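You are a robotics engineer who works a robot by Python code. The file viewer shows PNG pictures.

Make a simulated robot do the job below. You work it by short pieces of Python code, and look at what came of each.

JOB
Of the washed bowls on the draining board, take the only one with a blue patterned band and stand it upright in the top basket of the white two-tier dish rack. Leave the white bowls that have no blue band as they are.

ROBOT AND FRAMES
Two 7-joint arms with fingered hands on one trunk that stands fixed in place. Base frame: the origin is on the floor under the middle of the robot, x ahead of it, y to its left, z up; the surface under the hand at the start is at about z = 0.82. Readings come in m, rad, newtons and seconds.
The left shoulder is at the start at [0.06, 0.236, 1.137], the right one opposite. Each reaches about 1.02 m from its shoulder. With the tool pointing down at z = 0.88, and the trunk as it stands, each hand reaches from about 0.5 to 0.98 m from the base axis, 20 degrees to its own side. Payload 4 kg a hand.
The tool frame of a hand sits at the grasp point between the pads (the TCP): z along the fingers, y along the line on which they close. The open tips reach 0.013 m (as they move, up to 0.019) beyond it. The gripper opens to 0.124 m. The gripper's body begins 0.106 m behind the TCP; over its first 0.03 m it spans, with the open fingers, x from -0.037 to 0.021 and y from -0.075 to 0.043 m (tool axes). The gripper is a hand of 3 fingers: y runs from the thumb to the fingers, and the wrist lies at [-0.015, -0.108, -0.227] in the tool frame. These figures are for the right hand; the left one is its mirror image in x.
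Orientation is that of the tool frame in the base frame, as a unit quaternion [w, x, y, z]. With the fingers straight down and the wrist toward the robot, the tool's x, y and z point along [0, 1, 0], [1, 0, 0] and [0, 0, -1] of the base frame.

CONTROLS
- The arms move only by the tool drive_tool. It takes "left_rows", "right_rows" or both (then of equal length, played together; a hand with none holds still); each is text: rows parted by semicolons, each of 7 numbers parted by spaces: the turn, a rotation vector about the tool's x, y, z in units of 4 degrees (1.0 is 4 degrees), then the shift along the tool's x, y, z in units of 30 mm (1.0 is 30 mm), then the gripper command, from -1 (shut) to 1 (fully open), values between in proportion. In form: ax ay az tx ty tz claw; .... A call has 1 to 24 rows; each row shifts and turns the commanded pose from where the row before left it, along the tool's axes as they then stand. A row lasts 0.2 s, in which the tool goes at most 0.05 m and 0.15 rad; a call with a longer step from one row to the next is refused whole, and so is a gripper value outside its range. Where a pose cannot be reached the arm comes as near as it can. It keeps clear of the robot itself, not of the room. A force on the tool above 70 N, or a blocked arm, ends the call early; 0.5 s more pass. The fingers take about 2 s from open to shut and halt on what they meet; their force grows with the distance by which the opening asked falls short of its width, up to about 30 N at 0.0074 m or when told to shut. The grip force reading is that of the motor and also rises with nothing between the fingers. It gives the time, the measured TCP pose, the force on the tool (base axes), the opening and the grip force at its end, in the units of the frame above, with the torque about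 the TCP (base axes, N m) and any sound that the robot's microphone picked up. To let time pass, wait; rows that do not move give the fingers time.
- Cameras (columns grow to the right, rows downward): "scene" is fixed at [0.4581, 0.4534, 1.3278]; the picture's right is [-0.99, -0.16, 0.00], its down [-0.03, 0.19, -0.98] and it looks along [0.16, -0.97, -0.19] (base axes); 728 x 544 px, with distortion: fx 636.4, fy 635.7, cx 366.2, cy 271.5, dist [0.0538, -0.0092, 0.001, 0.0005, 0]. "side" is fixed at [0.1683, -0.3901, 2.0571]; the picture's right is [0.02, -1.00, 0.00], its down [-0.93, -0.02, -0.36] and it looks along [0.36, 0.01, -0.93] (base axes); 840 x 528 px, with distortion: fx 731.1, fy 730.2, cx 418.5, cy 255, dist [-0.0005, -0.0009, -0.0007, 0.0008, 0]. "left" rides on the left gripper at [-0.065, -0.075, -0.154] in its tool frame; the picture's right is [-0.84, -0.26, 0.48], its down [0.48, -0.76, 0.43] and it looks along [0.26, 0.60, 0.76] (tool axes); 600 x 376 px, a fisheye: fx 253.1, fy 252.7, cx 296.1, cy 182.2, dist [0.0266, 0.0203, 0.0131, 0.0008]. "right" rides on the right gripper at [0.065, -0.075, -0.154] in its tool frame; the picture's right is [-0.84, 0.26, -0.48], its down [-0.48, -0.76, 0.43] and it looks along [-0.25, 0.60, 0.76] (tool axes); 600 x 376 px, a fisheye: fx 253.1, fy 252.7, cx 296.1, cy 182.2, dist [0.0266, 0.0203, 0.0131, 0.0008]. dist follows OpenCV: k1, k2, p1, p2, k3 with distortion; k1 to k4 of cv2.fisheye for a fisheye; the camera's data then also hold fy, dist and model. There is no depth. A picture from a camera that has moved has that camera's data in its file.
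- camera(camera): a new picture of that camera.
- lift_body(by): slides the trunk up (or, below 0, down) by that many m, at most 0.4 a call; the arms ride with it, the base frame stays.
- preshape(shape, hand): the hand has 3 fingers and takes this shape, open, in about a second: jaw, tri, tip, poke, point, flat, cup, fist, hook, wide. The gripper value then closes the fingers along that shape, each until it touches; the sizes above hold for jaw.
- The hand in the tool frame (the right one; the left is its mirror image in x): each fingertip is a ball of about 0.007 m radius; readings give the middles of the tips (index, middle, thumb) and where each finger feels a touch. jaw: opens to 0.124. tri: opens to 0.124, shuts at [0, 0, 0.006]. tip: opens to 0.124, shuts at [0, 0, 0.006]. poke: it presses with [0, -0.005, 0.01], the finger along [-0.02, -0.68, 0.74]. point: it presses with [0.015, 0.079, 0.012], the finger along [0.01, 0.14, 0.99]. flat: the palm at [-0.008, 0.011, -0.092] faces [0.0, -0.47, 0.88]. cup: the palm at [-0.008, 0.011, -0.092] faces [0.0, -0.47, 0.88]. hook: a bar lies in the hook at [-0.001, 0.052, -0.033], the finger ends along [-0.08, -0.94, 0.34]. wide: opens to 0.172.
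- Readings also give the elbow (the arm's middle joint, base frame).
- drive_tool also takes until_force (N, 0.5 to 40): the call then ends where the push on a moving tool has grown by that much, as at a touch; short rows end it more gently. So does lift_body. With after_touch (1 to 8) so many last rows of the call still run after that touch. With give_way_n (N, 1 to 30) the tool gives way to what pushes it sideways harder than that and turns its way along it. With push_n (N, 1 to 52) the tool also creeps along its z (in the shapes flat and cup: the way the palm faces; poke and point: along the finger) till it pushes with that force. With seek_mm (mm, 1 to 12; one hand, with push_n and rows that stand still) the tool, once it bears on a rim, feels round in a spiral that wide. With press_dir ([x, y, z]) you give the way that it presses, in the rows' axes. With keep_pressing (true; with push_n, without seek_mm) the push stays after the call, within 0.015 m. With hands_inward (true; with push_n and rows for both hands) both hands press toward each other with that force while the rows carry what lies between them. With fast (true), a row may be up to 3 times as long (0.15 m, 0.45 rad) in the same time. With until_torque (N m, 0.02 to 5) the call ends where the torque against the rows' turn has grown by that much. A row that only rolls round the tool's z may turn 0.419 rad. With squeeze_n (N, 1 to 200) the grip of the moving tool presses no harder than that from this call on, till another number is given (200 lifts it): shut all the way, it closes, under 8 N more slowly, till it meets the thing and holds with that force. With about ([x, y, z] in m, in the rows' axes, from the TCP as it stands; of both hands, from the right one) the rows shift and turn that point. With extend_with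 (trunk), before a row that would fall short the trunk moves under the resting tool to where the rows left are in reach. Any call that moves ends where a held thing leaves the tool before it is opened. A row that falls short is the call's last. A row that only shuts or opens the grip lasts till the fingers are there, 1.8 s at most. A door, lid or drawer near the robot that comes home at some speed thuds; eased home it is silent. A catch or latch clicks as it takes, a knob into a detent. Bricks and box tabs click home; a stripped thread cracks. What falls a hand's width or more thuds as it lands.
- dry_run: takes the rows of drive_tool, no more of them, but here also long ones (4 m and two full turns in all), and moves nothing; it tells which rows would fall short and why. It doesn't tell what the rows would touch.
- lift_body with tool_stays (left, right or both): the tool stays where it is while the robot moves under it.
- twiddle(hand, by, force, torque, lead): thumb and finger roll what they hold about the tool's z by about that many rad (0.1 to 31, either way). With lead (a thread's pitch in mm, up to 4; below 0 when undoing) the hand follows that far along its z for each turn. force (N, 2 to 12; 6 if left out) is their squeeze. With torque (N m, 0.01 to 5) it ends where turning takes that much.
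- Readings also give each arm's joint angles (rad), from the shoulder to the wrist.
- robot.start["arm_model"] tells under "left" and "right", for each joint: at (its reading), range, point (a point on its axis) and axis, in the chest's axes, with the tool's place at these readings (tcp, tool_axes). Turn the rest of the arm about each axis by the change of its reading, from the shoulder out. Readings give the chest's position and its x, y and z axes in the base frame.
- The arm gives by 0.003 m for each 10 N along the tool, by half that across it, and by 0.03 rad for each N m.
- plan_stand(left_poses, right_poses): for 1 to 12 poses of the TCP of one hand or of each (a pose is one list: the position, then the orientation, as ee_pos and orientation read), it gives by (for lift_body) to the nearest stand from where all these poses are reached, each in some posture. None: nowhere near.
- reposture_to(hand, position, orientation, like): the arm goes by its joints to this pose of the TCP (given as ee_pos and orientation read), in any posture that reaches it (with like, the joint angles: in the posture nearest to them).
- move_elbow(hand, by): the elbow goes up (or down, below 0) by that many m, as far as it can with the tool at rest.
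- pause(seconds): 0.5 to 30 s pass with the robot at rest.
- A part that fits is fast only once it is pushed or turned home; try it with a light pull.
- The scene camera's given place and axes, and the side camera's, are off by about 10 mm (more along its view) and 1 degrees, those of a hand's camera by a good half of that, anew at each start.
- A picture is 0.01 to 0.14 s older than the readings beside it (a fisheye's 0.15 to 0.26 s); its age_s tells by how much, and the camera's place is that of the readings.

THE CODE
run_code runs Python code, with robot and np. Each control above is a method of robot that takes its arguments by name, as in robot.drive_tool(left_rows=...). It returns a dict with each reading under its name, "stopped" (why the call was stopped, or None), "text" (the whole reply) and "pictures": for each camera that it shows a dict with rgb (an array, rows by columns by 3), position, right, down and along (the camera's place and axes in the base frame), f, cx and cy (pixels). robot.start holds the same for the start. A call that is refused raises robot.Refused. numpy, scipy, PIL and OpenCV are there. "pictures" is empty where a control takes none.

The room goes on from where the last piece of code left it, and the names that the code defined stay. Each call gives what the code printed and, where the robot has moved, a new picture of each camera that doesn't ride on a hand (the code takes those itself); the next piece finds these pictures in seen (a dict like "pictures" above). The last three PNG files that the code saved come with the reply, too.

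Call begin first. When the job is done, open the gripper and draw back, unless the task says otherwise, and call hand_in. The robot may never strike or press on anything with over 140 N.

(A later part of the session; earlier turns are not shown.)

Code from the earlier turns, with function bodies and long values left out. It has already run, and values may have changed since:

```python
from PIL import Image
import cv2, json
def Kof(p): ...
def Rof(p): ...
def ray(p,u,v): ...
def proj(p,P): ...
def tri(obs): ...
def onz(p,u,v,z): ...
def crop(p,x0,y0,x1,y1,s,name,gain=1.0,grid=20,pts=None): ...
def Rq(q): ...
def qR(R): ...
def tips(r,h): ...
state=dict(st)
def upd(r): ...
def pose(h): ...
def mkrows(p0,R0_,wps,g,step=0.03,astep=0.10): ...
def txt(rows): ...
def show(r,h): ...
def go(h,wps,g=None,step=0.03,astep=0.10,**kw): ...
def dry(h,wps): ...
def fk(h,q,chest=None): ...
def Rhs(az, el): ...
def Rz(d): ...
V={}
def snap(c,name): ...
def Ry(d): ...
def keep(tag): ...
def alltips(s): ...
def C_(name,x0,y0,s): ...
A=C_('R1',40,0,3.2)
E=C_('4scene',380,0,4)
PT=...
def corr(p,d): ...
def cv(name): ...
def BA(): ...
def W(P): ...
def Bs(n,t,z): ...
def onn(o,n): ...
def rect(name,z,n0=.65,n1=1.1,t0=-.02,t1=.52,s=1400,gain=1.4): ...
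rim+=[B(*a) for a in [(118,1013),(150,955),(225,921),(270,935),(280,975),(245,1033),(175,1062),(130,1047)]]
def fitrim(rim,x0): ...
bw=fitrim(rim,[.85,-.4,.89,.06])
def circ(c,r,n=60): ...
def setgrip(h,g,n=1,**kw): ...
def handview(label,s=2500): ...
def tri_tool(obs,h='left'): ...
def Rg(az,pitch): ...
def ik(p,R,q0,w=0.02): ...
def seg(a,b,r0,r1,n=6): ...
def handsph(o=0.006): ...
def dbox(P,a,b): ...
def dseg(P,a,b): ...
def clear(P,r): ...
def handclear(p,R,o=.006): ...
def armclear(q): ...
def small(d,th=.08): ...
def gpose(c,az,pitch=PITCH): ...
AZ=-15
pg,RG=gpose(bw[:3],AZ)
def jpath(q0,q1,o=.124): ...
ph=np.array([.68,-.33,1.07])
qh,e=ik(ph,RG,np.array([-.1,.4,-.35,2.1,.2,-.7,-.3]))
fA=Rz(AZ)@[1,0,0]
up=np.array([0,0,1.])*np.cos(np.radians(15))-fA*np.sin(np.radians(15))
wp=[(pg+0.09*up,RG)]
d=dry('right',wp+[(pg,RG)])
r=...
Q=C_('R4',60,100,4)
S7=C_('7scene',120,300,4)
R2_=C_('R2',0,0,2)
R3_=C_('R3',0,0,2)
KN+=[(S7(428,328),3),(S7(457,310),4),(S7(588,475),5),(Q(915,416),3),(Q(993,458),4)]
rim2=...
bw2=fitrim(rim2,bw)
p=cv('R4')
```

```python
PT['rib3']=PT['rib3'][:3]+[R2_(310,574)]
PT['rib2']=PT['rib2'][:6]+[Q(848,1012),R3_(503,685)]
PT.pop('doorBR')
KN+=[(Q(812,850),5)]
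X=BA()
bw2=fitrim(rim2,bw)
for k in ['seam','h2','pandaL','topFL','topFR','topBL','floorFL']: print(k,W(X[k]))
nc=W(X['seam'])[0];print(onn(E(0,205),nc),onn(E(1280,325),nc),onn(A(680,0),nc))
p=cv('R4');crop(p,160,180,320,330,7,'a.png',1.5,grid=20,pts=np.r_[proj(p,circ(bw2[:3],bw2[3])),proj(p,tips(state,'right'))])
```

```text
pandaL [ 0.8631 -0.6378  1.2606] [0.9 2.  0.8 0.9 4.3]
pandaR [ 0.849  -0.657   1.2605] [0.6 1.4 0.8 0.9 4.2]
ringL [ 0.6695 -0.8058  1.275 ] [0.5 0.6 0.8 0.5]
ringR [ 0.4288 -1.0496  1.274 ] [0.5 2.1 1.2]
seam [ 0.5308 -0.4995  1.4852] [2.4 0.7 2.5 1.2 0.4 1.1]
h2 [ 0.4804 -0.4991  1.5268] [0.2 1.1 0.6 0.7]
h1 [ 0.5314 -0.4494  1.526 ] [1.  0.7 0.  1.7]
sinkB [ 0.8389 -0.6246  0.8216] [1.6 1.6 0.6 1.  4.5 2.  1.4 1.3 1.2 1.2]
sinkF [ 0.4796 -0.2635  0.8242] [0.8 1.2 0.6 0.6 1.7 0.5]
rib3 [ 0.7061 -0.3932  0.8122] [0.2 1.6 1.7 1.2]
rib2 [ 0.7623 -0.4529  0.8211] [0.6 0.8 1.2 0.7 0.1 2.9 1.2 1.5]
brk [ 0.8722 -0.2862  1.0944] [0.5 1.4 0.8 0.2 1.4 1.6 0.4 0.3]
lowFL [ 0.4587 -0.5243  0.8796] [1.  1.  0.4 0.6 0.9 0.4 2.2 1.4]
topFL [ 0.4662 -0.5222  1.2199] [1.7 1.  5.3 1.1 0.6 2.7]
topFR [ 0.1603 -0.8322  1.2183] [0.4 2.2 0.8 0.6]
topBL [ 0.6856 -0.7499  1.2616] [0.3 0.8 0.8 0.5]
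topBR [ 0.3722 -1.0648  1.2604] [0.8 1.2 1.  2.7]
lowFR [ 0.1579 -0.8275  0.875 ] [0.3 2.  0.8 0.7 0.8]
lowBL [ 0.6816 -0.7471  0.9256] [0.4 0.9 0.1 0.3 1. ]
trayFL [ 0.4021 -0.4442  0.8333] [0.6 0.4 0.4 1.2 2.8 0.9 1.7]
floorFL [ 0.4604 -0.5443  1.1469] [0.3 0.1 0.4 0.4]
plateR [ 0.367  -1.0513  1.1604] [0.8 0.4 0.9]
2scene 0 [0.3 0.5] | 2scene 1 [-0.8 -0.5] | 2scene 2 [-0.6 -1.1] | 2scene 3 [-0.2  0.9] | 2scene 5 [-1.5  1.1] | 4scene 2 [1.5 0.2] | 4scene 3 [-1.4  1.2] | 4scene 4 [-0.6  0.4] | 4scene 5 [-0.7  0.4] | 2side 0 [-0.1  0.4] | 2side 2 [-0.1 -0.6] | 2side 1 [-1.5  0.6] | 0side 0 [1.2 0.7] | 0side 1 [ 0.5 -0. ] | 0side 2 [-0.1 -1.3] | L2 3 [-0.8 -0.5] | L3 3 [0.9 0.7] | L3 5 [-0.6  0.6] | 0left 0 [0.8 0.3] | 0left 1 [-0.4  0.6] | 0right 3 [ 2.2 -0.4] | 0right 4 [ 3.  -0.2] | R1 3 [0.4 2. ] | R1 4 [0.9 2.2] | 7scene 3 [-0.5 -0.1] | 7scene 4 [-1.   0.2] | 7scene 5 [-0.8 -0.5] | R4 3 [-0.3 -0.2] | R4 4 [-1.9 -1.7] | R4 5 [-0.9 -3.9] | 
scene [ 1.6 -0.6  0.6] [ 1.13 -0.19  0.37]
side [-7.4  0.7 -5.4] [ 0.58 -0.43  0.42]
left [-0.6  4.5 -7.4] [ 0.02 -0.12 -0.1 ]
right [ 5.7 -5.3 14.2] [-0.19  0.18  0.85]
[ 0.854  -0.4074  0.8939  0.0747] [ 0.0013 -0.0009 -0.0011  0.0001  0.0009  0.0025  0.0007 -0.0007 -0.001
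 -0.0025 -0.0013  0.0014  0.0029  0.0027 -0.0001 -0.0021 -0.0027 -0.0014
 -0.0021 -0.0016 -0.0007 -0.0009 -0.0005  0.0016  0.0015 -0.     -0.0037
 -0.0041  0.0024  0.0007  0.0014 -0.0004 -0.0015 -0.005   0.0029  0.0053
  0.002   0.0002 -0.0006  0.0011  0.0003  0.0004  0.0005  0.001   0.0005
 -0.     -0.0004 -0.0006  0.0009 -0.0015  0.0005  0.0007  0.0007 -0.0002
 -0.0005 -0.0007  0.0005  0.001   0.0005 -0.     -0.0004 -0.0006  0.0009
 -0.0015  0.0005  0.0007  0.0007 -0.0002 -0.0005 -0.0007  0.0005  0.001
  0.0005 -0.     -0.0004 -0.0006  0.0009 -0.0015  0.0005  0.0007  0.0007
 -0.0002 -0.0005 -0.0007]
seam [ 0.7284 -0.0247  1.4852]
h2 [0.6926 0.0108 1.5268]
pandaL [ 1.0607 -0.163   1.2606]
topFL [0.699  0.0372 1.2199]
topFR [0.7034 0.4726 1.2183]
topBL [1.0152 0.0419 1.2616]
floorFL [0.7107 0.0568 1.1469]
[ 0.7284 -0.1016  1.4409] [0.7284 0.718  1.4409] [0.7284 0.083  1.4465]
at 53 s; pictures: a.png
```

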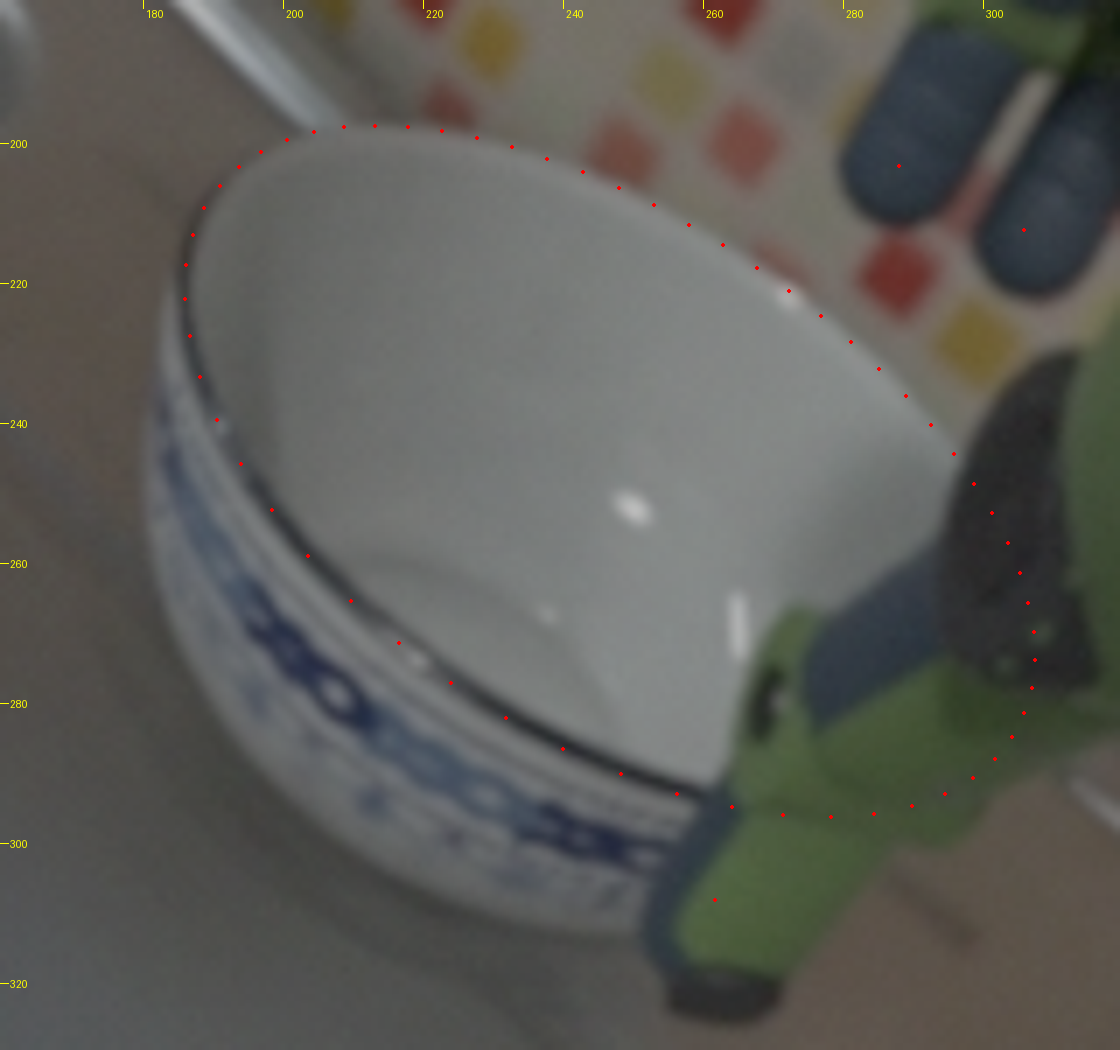

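```python
bw=bw2.copy()
pg,RG=gpose(bw[:3],AZ)
setgrip('right',-0.15)
r=go('right',[(pg+0.06*up,RG),(pg,RG)],step=.01,until_force=4)
print(small(armclear(np.array(state['right_joint angles'])),.15),small(handclear(*pose('right'),.05)))
def look(tag,box=(120,330,400,544)):
    p=snap('right','R'+tag);crop(p,120,60,440,376,3.4,'a.png',1.5,grid=20)
    p=snap('scene','S'+tag);crop(p,*box,4,'b.png',1.5)
look('5')
```

```text
-0.15 open 0.0533 gf 0.0 tips [[0.0079, 0.0339, 0.0048], [-0.0085, 0.0332, 0.0035], [0.0008, -0.034, 0.0072]] F [0.4, 0.5, 0.1] None {'left_mean force': [-0.1, -0.15, 0.07], 'right_mean force': [0.06, -0.07, -0.14]}
stop: None t 60.2 pos [0.7883, -0.3903, 0.8687] q [0.251, 0.752, 0.578, 0.193] F [1.3, -0.2, -0.1] T [0.02, 0.02, 0.03] open 0.0534 gf 0.0 elbow [0.3978, -0.3437, 1.3207] J [0.091, 0.925, -0.271, 1.792, 0.052, -0.939, -0.147]
   extra {"right joints allow a turn about the tool's z of": [5.76, -5.934]}
   err [ 0.0001 -0.0005 -0.0009] 0.12
{'counter': 0.113, 'rackF': 0.089, 'rackL': 0.087, 'floor': 0.112, 'wr': 0.046, 'wl': 0.147} {'counter': 0.01, 'wr': 0.029, 'wl': 0.068}
at 61 s; pictures: scene, side, a.png, b.png
```

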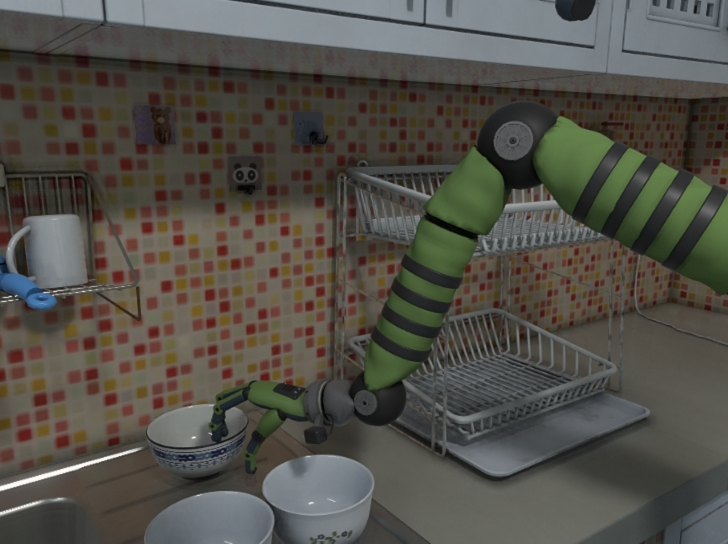

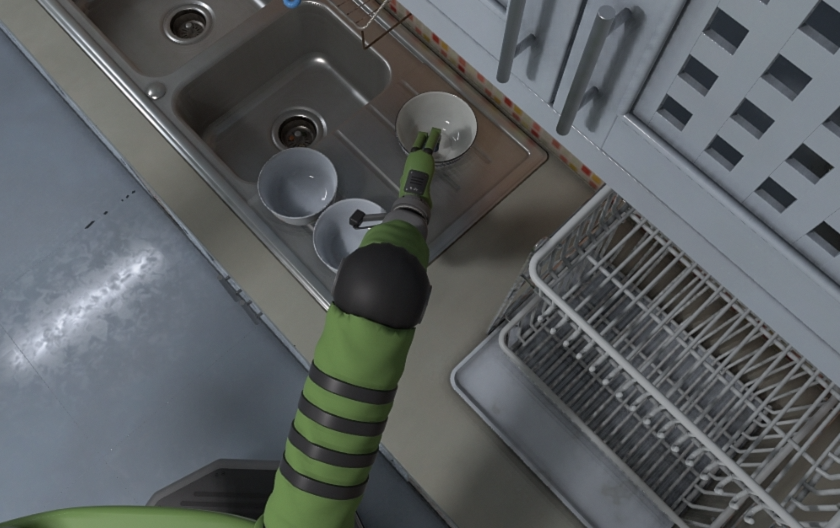

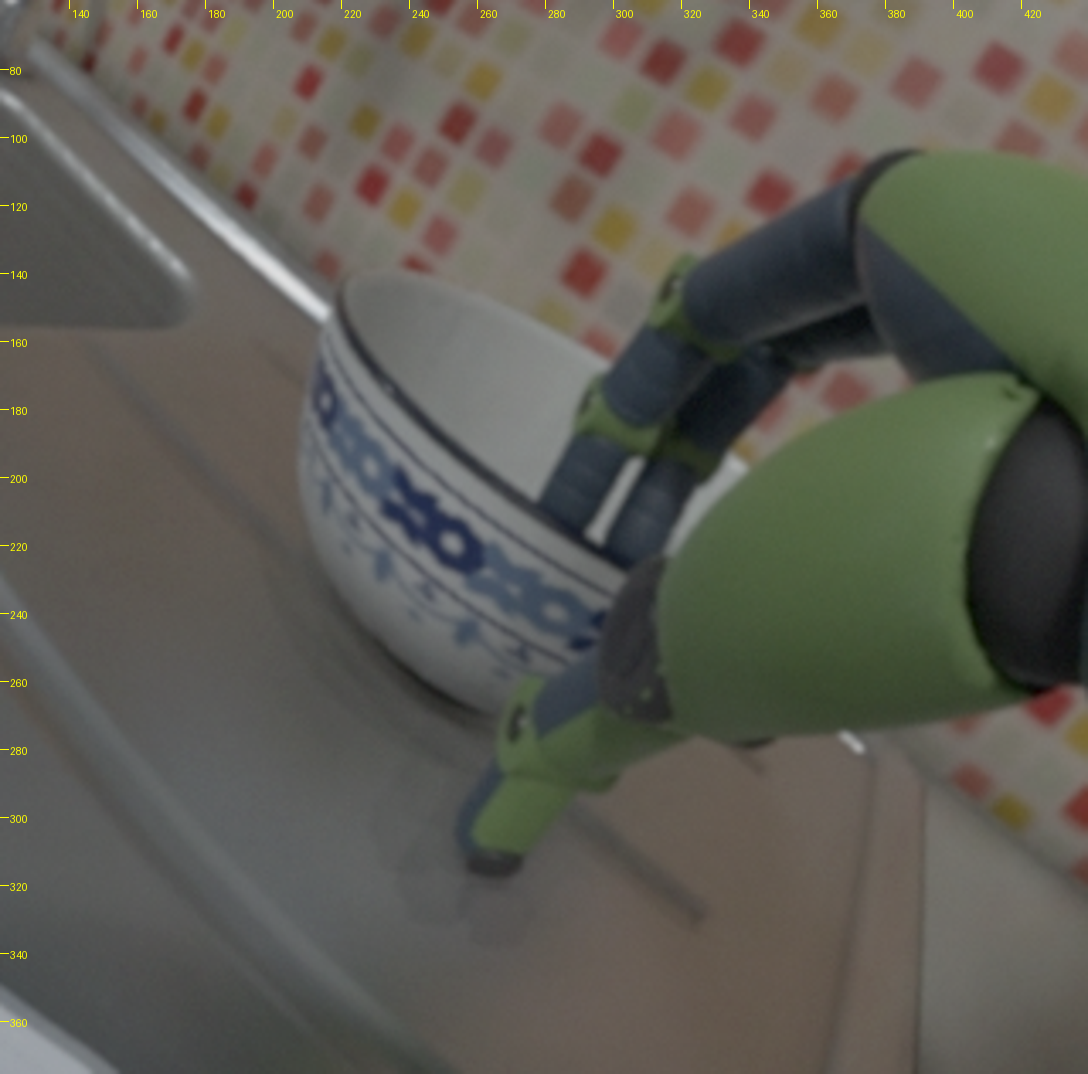

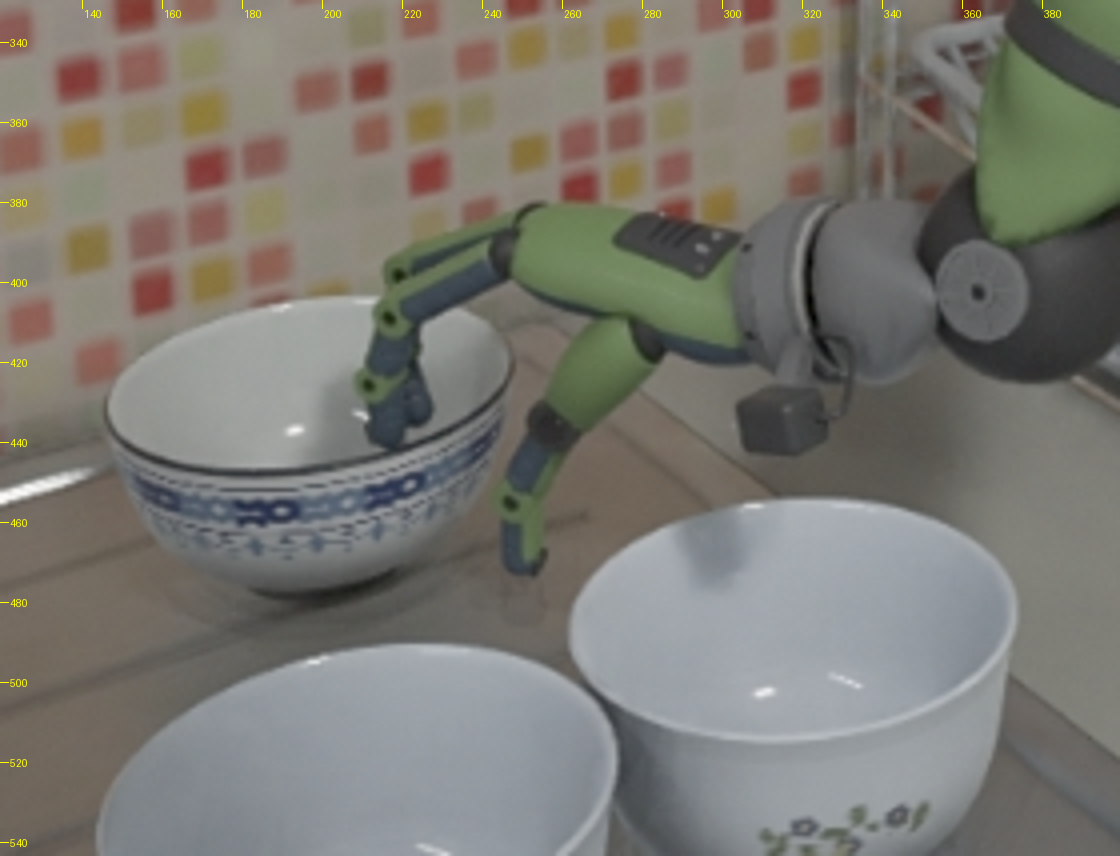

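```python
for g in (-0.5,-0.7,-0.82):
    r=setgrip('right',g,2)
look('6')
```

```text
-0.5 open 0.0301 gf 0.1 tips [[0.0081, 0.022, 0.0053], [-0.0095, 0.0212, 0.0046], [0.0001, -0.023, 0.0077]] F [-0.5, -0.5, 0.1] None {'left_mean force': [0.18, 0.11, 0.05], 'right_mean force': [0.19, 0.05, -0.13]}
-0.7 open 0.0183 gf 0.2 tips [[0.0078, 0.0156, 0.0053], [-0.0086, 0.0165, 0.0051], [-0.0004, -0.0157, 0.0086]] F [0.3, -0.5, -0.2] None {'left_mean force': [0.01, -0.23, -0.02], 'right_mean force': [-0.17, -0.29, 0.22]}
-0.82 open 0.011 gf 0.1 tips [[0.0089, 0.0122, 0.0057], [-0.009, 0.0126, 0.0047], [0.0001, -0.0139, 0.0073]] F [0.4, -0.2, -0.4] None {'left_mean force': [0.02, 0.03, 0.11], 'right_mean force': [-0.01, -0.1, -0.17]}
at 67 s; pictures: scene, side, a.png, b.png
```

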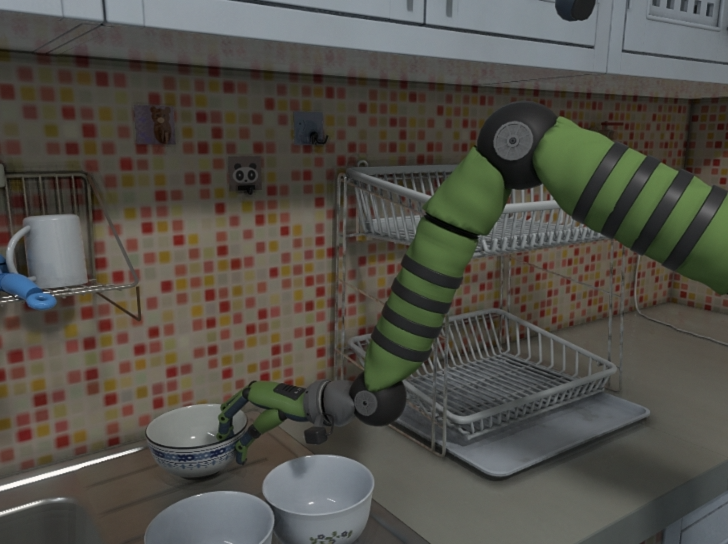

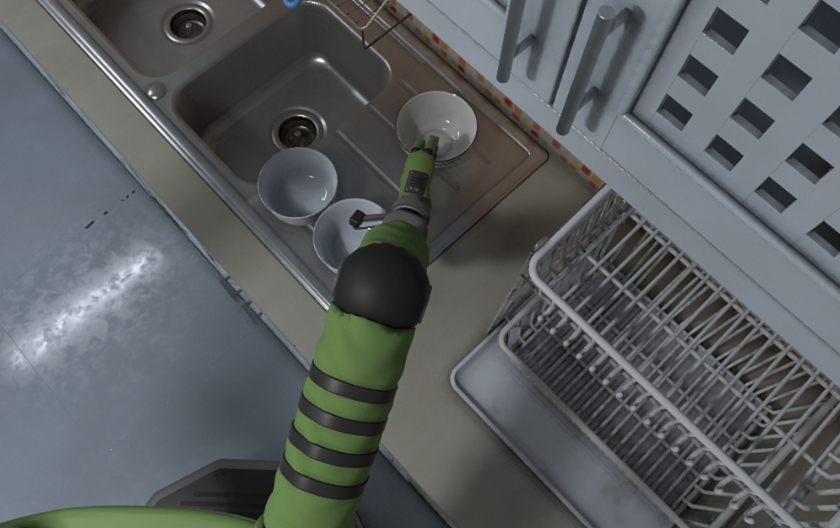

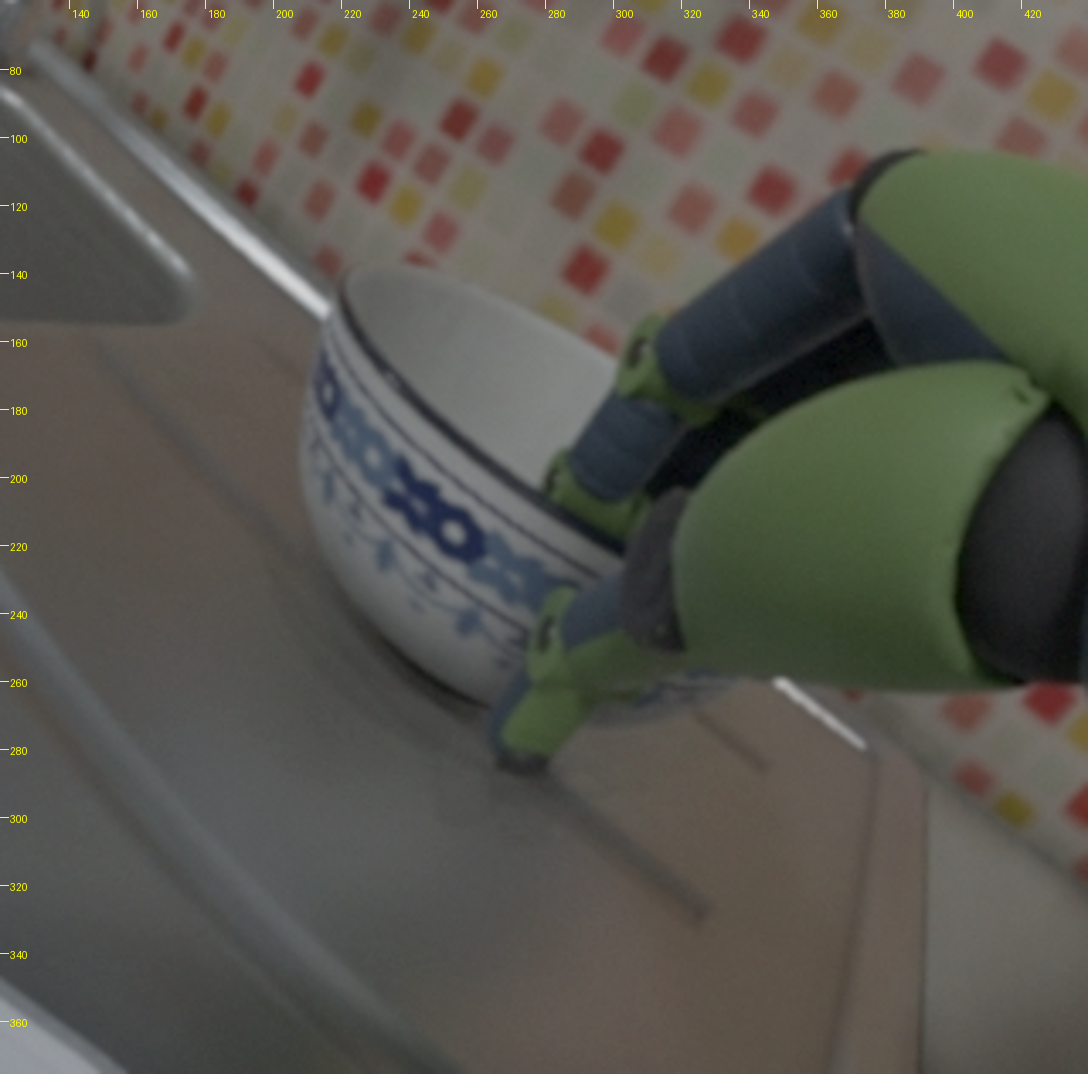

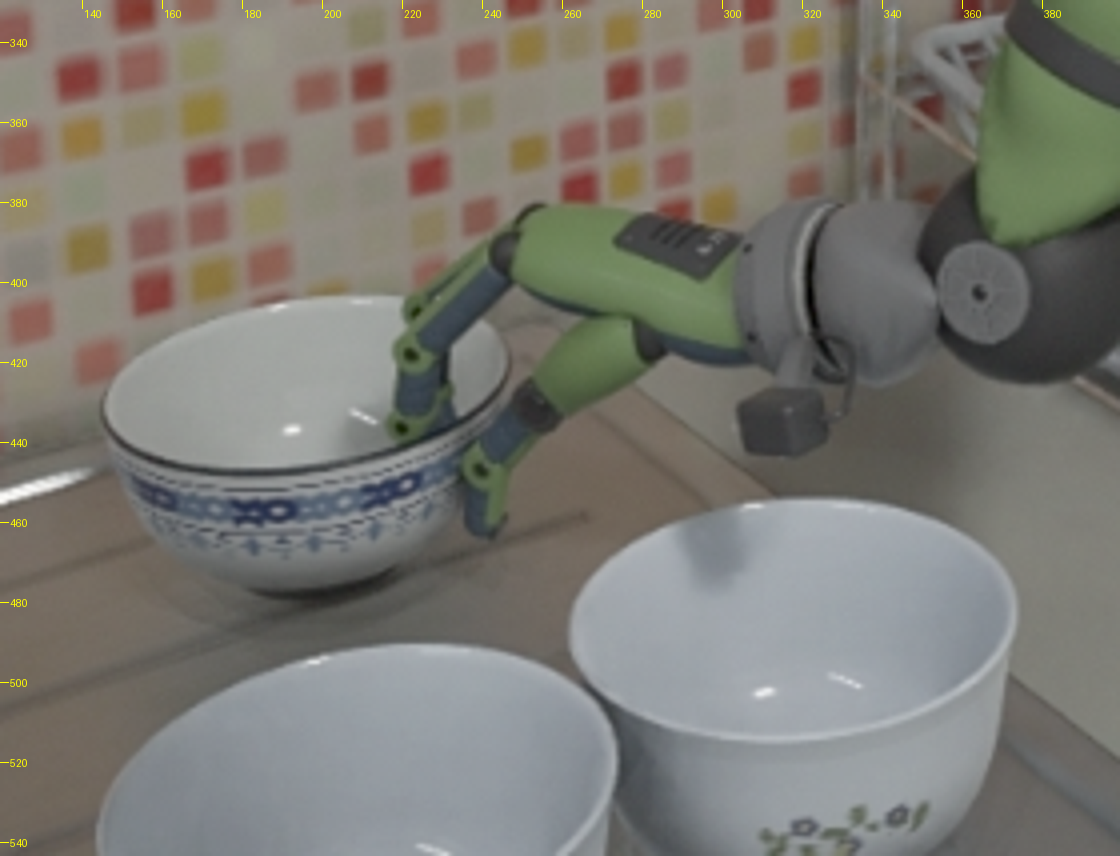

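```python
r=setgrip('right',-1,4);print(r['text'])
look('7')
```

```text
-1 open 0.0 gf 29.9 tips [[0.0085, 0.0062, 0.0049], [-0.0082, 0.0077, 0.0054], [-0.0011, -0.0056, 0.0064]] F [0.1, 0.2, 0.2] None {'left_mean force': [0.16, 0.14, -0.07], 'right_mean force': [-0.12, -0.17, 0.13], 'right_touch': [[0.0086, 0.0013, 0.0039], [-0.008, 0.0029, 0.0045], [-0.0002, -0.0003, 0.0037]]}
time: 70.7
left_ee_pos: [0.4501, 0.1006, 1.4204]
left_orientation: [0.246, 0.922, 0.29, 0.077]
left_ft_force: [-0.8, -0.5, -0.3]
left_mean force: [0.16, 0.14, -0.07]
left_ft_torque: [-0.02, 0.01, 0.02]
left_opening: 0.1174
left_gripper_force: 0.1
left_shape: jaw
left_fingertips: [[-0.0078, 0.0688, 0.0043], [0.009, 0.0688, 0.005], [0.0005, -0.0688, 0.0018]]
left_joint angles: [1.726, 0.428, 2.436, 1.895, -0.183, 0.689, -0.368]
left_elbow: [0.0647, 0.4979, 1.4412]
right_ee_pos: [0.7878, -0.3906, 0.8679]
right_orientation: [0.251, 0.752, 0.578, 0.194]
right_ft_force: [0.1, 0.2, 0.2]
right_mean force: [-0.12, -0.17, 0.13]
right_ft_torque: [0.05, 0.01, -0.07]
right_opening: 0.0
right_gripper_force: 29.9
right_shape: jaw
right_fingertips: [[0.0085, 0.0062, 0.0049], [-0.0082, 0.0077, 0.0054], [-0.0011, -0.0056, 0.0064]]
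right_touch: [[0.0086, 0.0013, 0.0039], [-0.008, 0.0029, 0.0045], [-0.0002, -0.0003, 0.0037]]
right_joint angles: [0.091, 0.925, -0.271, 1.792, 0.054, -0.942, -0.147]
right_elbow: [0.3978, -0.3437, 1.3207]
right joints allow a turn about the tool's z of: [5.76, -5.934]
trunk travel left (down, up): [-0.5, 0.09]
chest position: [0.0017, 0.0, 1.1357]
chest axes: [[1.0, 0.0, -0.0018], [0.0, 1.0, 0.0], [0.0018, 0.0, 1.0]]
at 71 s; pictures: scene, side, a.png, b.png
```

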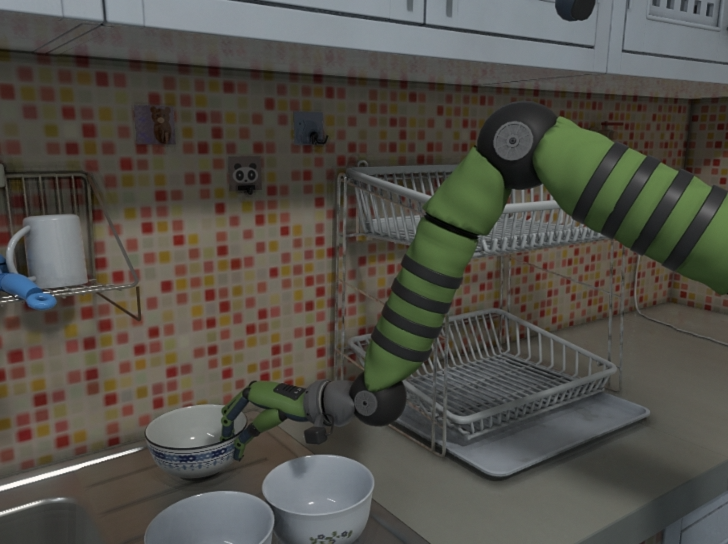

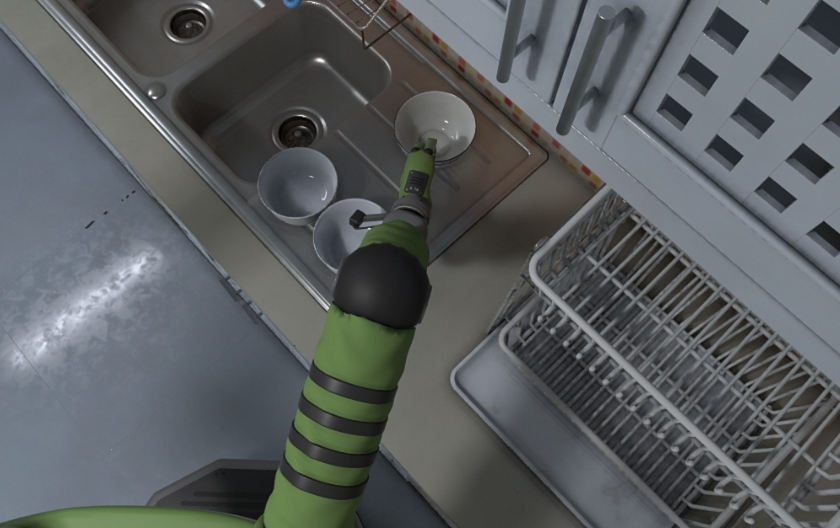

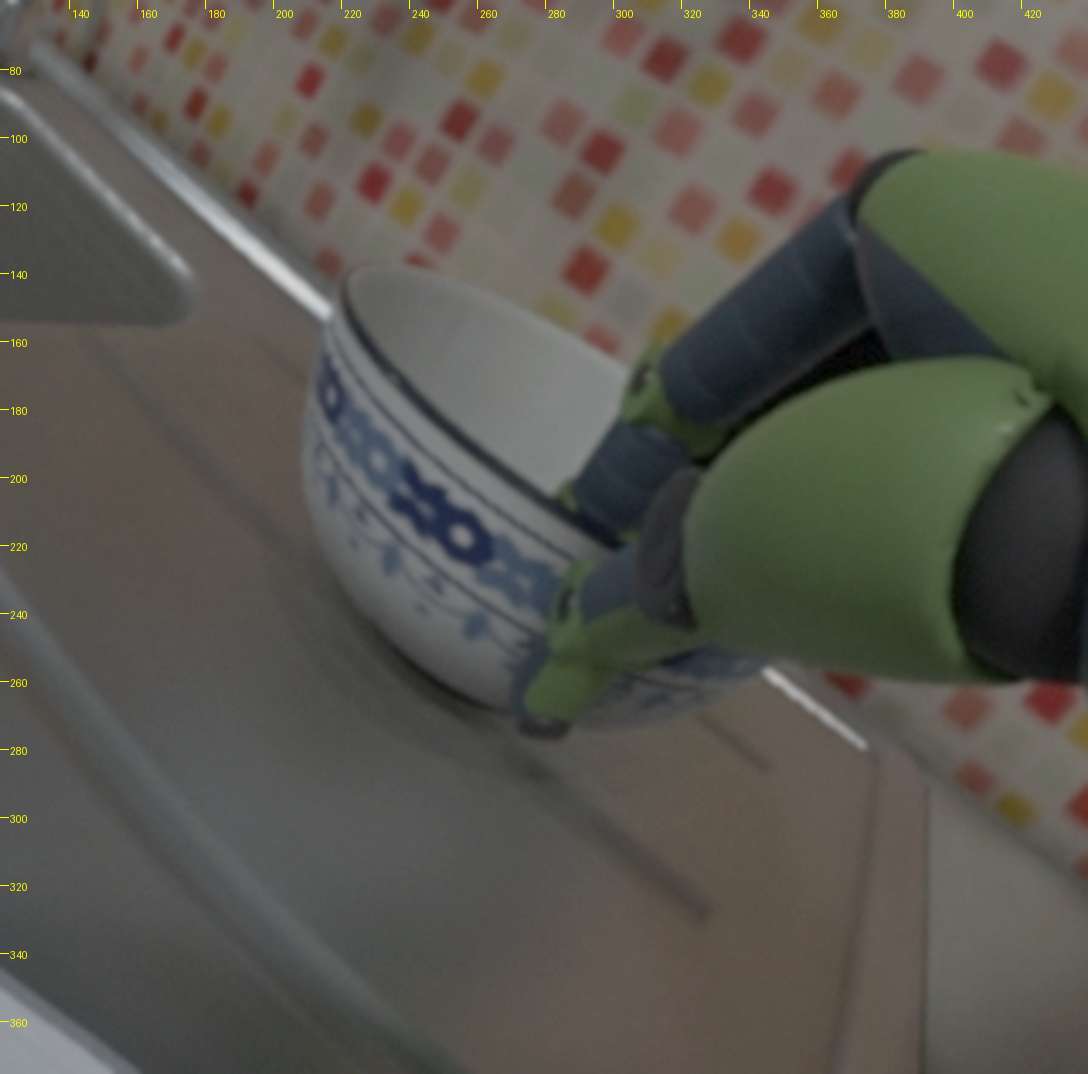

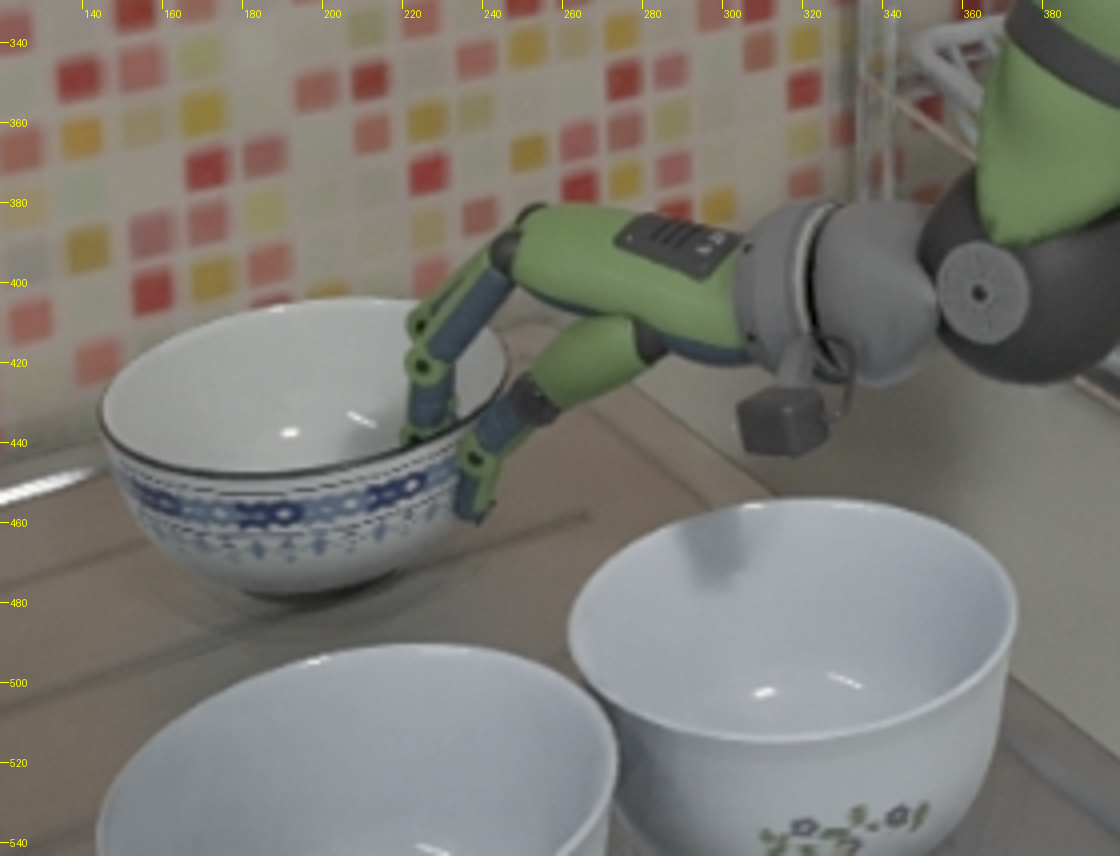

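```python
p_grip,R_grip=pose('right')
r=go('right',[(p_grip+[0,0,.02],RG)],step=.004)
r=upd(robot.pause(seconds=1.5));show(r,'right');print(r['right_fingertips'])
look('8')
```

```text
stop: None t 75.1 pos [0.7881, -0.39, 0.8895] q [0.253, 0.752, 0.578, 0.191] F [-0.1, 0.7, -3.3] T [0.07, 0.21, -0.01] open 0.0 gf 30.4 elbow [0.3912, -0.3451, 1.3332] J [0.073, 0.88, -0.276, 1.817, 0.061, -0.918, -0.161]
   extra {'right_touch': [[0.0055, 0.004, 0.0035], [-0.0094, 0.003, 0.0037], [0.0003, -0.0014, 0.0069]], "right joints allow a turn about the tool's z of": [5.76, -5.934]}
   err [0.0003 0.0006 0.0016] 0.3
stop: None t 76.6 pos [0.7882, -0.3899, 0.8895] q [0.253, 0.752, 0.578, 0.191] F [0.4, 0.2, -3.8] T [0.03, 0.25, 0.01] open 0.0 gf 29.4 elbow [0.3912, -0.3451, 1.3332] J [0.073, 0.881, -0.276, 1.817, 0.061, -0.918, -0.162]
   extra {'left_mean force': [0.26, 0.07, -0.04], 'right_mean force': [0.25, 0.04, -2.93], 'right_touch': [[0.0118, -0.0004, 0.0028], [-0.0127, 0.0055, 0.0043], [0.0002, -0.0016, 0.0052]]}
[[0.0124, 0.0035, 0.0056], [-0.0128, 0.0081, 0.0056], [-0.0009, -0.0062, 0.0075]]
at 77 s; pictures: scene, side, a.png, b.png
```

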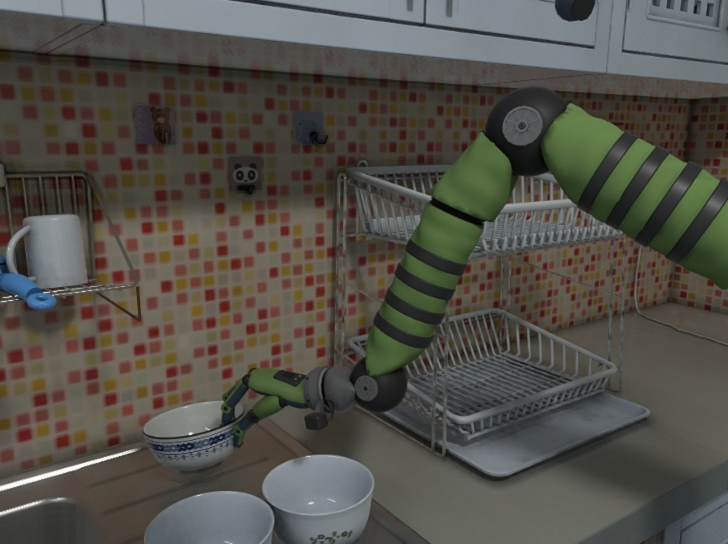

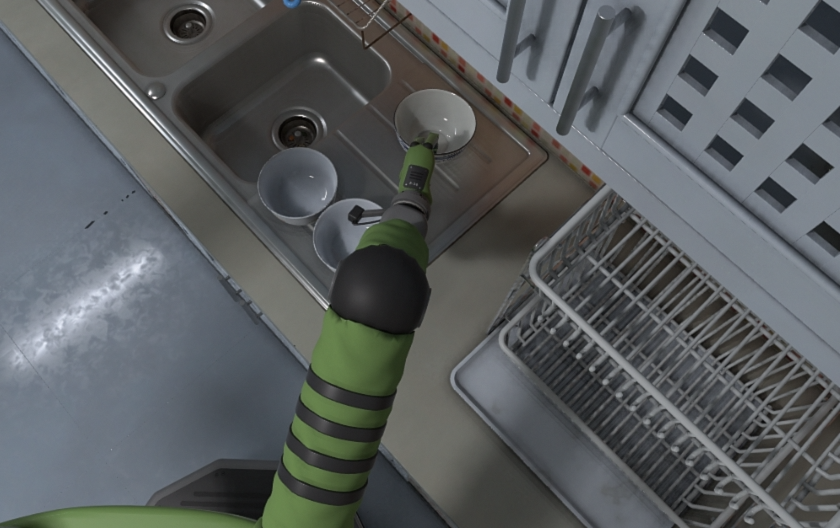

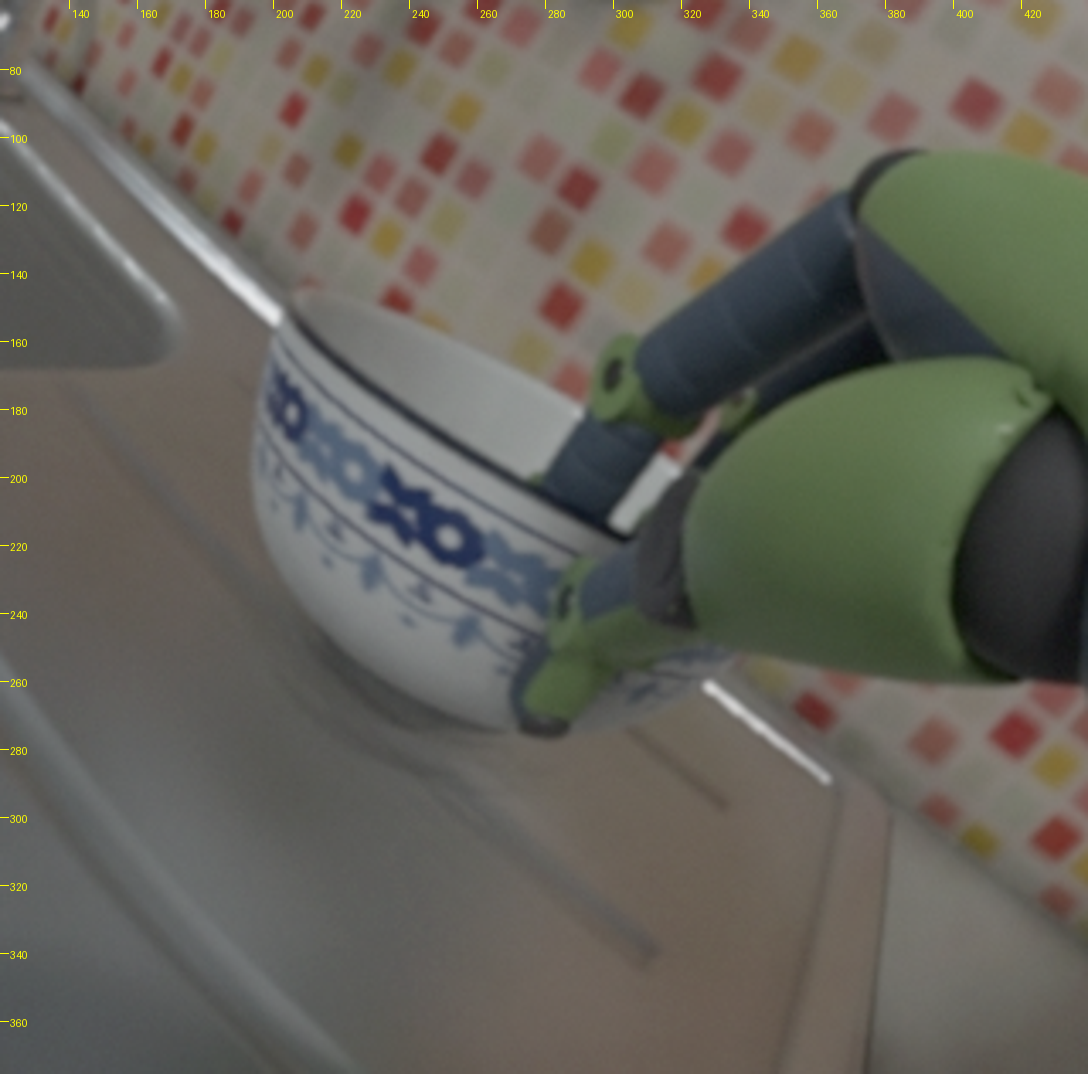

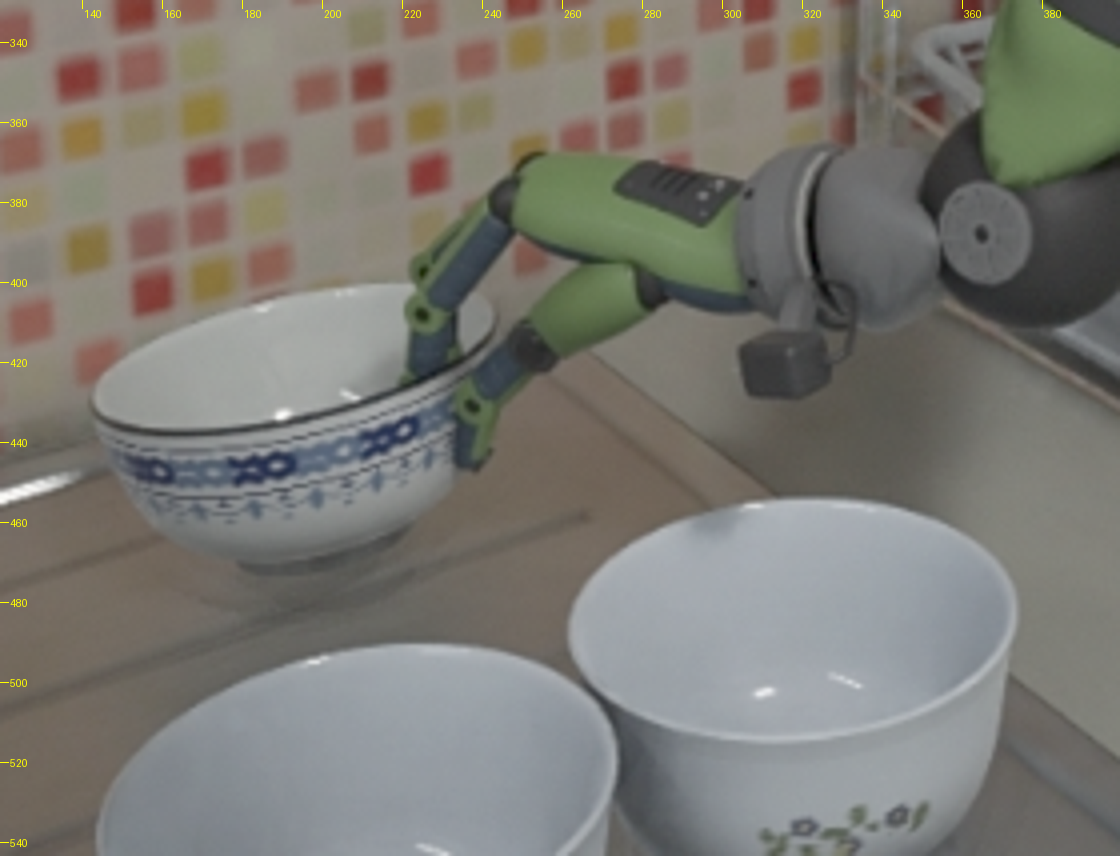

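```python
def diffimg(a,b,box,s,name):
    x0,y0,x1,y1=box
    A_=cv2.cvtColor(V[a][1]['rgb'],cv2.COLOR_RGB2GRAY)[y0:y1,x0:x1];B_=cv2.cvtColor(V[b][1]['rgb'],cv2.COLOR_RGB2GRAY)[y0:y1,x0:x1]
    im=np.dstack([A_,B_,B_]);im=(255*(im/255.)**(1/1.5)).astype(np.uint8)
    Image.fromarray(im).resize((int((x1-x0)*s),int((y1-y0)*s)),Image.BICUBIC).save(name)
for i in range(3):
    r=upd(robot.pause(seconds=3));print(r['time'],r['right_fingertips'],r.get('right_touch'),r['right_mean force'],r['right_ft_torque'])
    snap('right',f'R9{i}');snap('scene',f'S9{i}')
diffimg('R8','R92',(170,120,370,300),5,'a.png');diffimg('R91','R92',(170,120,370,300),5,'b.png');diffimg('S8','S92',(130,370,280,490),6,'c.png')
```

```text
82.2 [[0.009, 0.0061, 0.0048], [-0.0101, 0.0064, 0.0053], [0.0004, -0.0065, 0.0076]] [[0.0092, 0.0014, 0.0038], [-0.0113, 0.003, 0.0024], [0.001, -0.0016, 0.0071]] [0.07, -0.03, -3.02] [0.06, 0.16, -0.01]
85.3 [[0.009, 0.0061, 0.0048], [-0.0105, 0.0069, 0.0044], [0.0004, -0.0065, 0.0076]] [[0.009, 0.0024, 0.0039], [-0.0101, 0.003, 0.0034], [0.0006, -0.0021, 0.0061]] [0.0, -0.09, -2.88] [0.05, 0.19, 0.01]
88.4 [[0.0093, 0.0041, 0.005], [-0.009, 0.0072, 0.0049], [-0.0001, -0.0069, 0.007]] [[0.009, 0.0007, 0.0034], [-0.009, 0.0045, 0.0028], [0.0011, -0.0032, 0.0064]] [0.19, -0.02, -3.08] [0.02, 0.17, 0.03]
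at 89 s; pictures: scene, side, a.png, b.png, c.png
```

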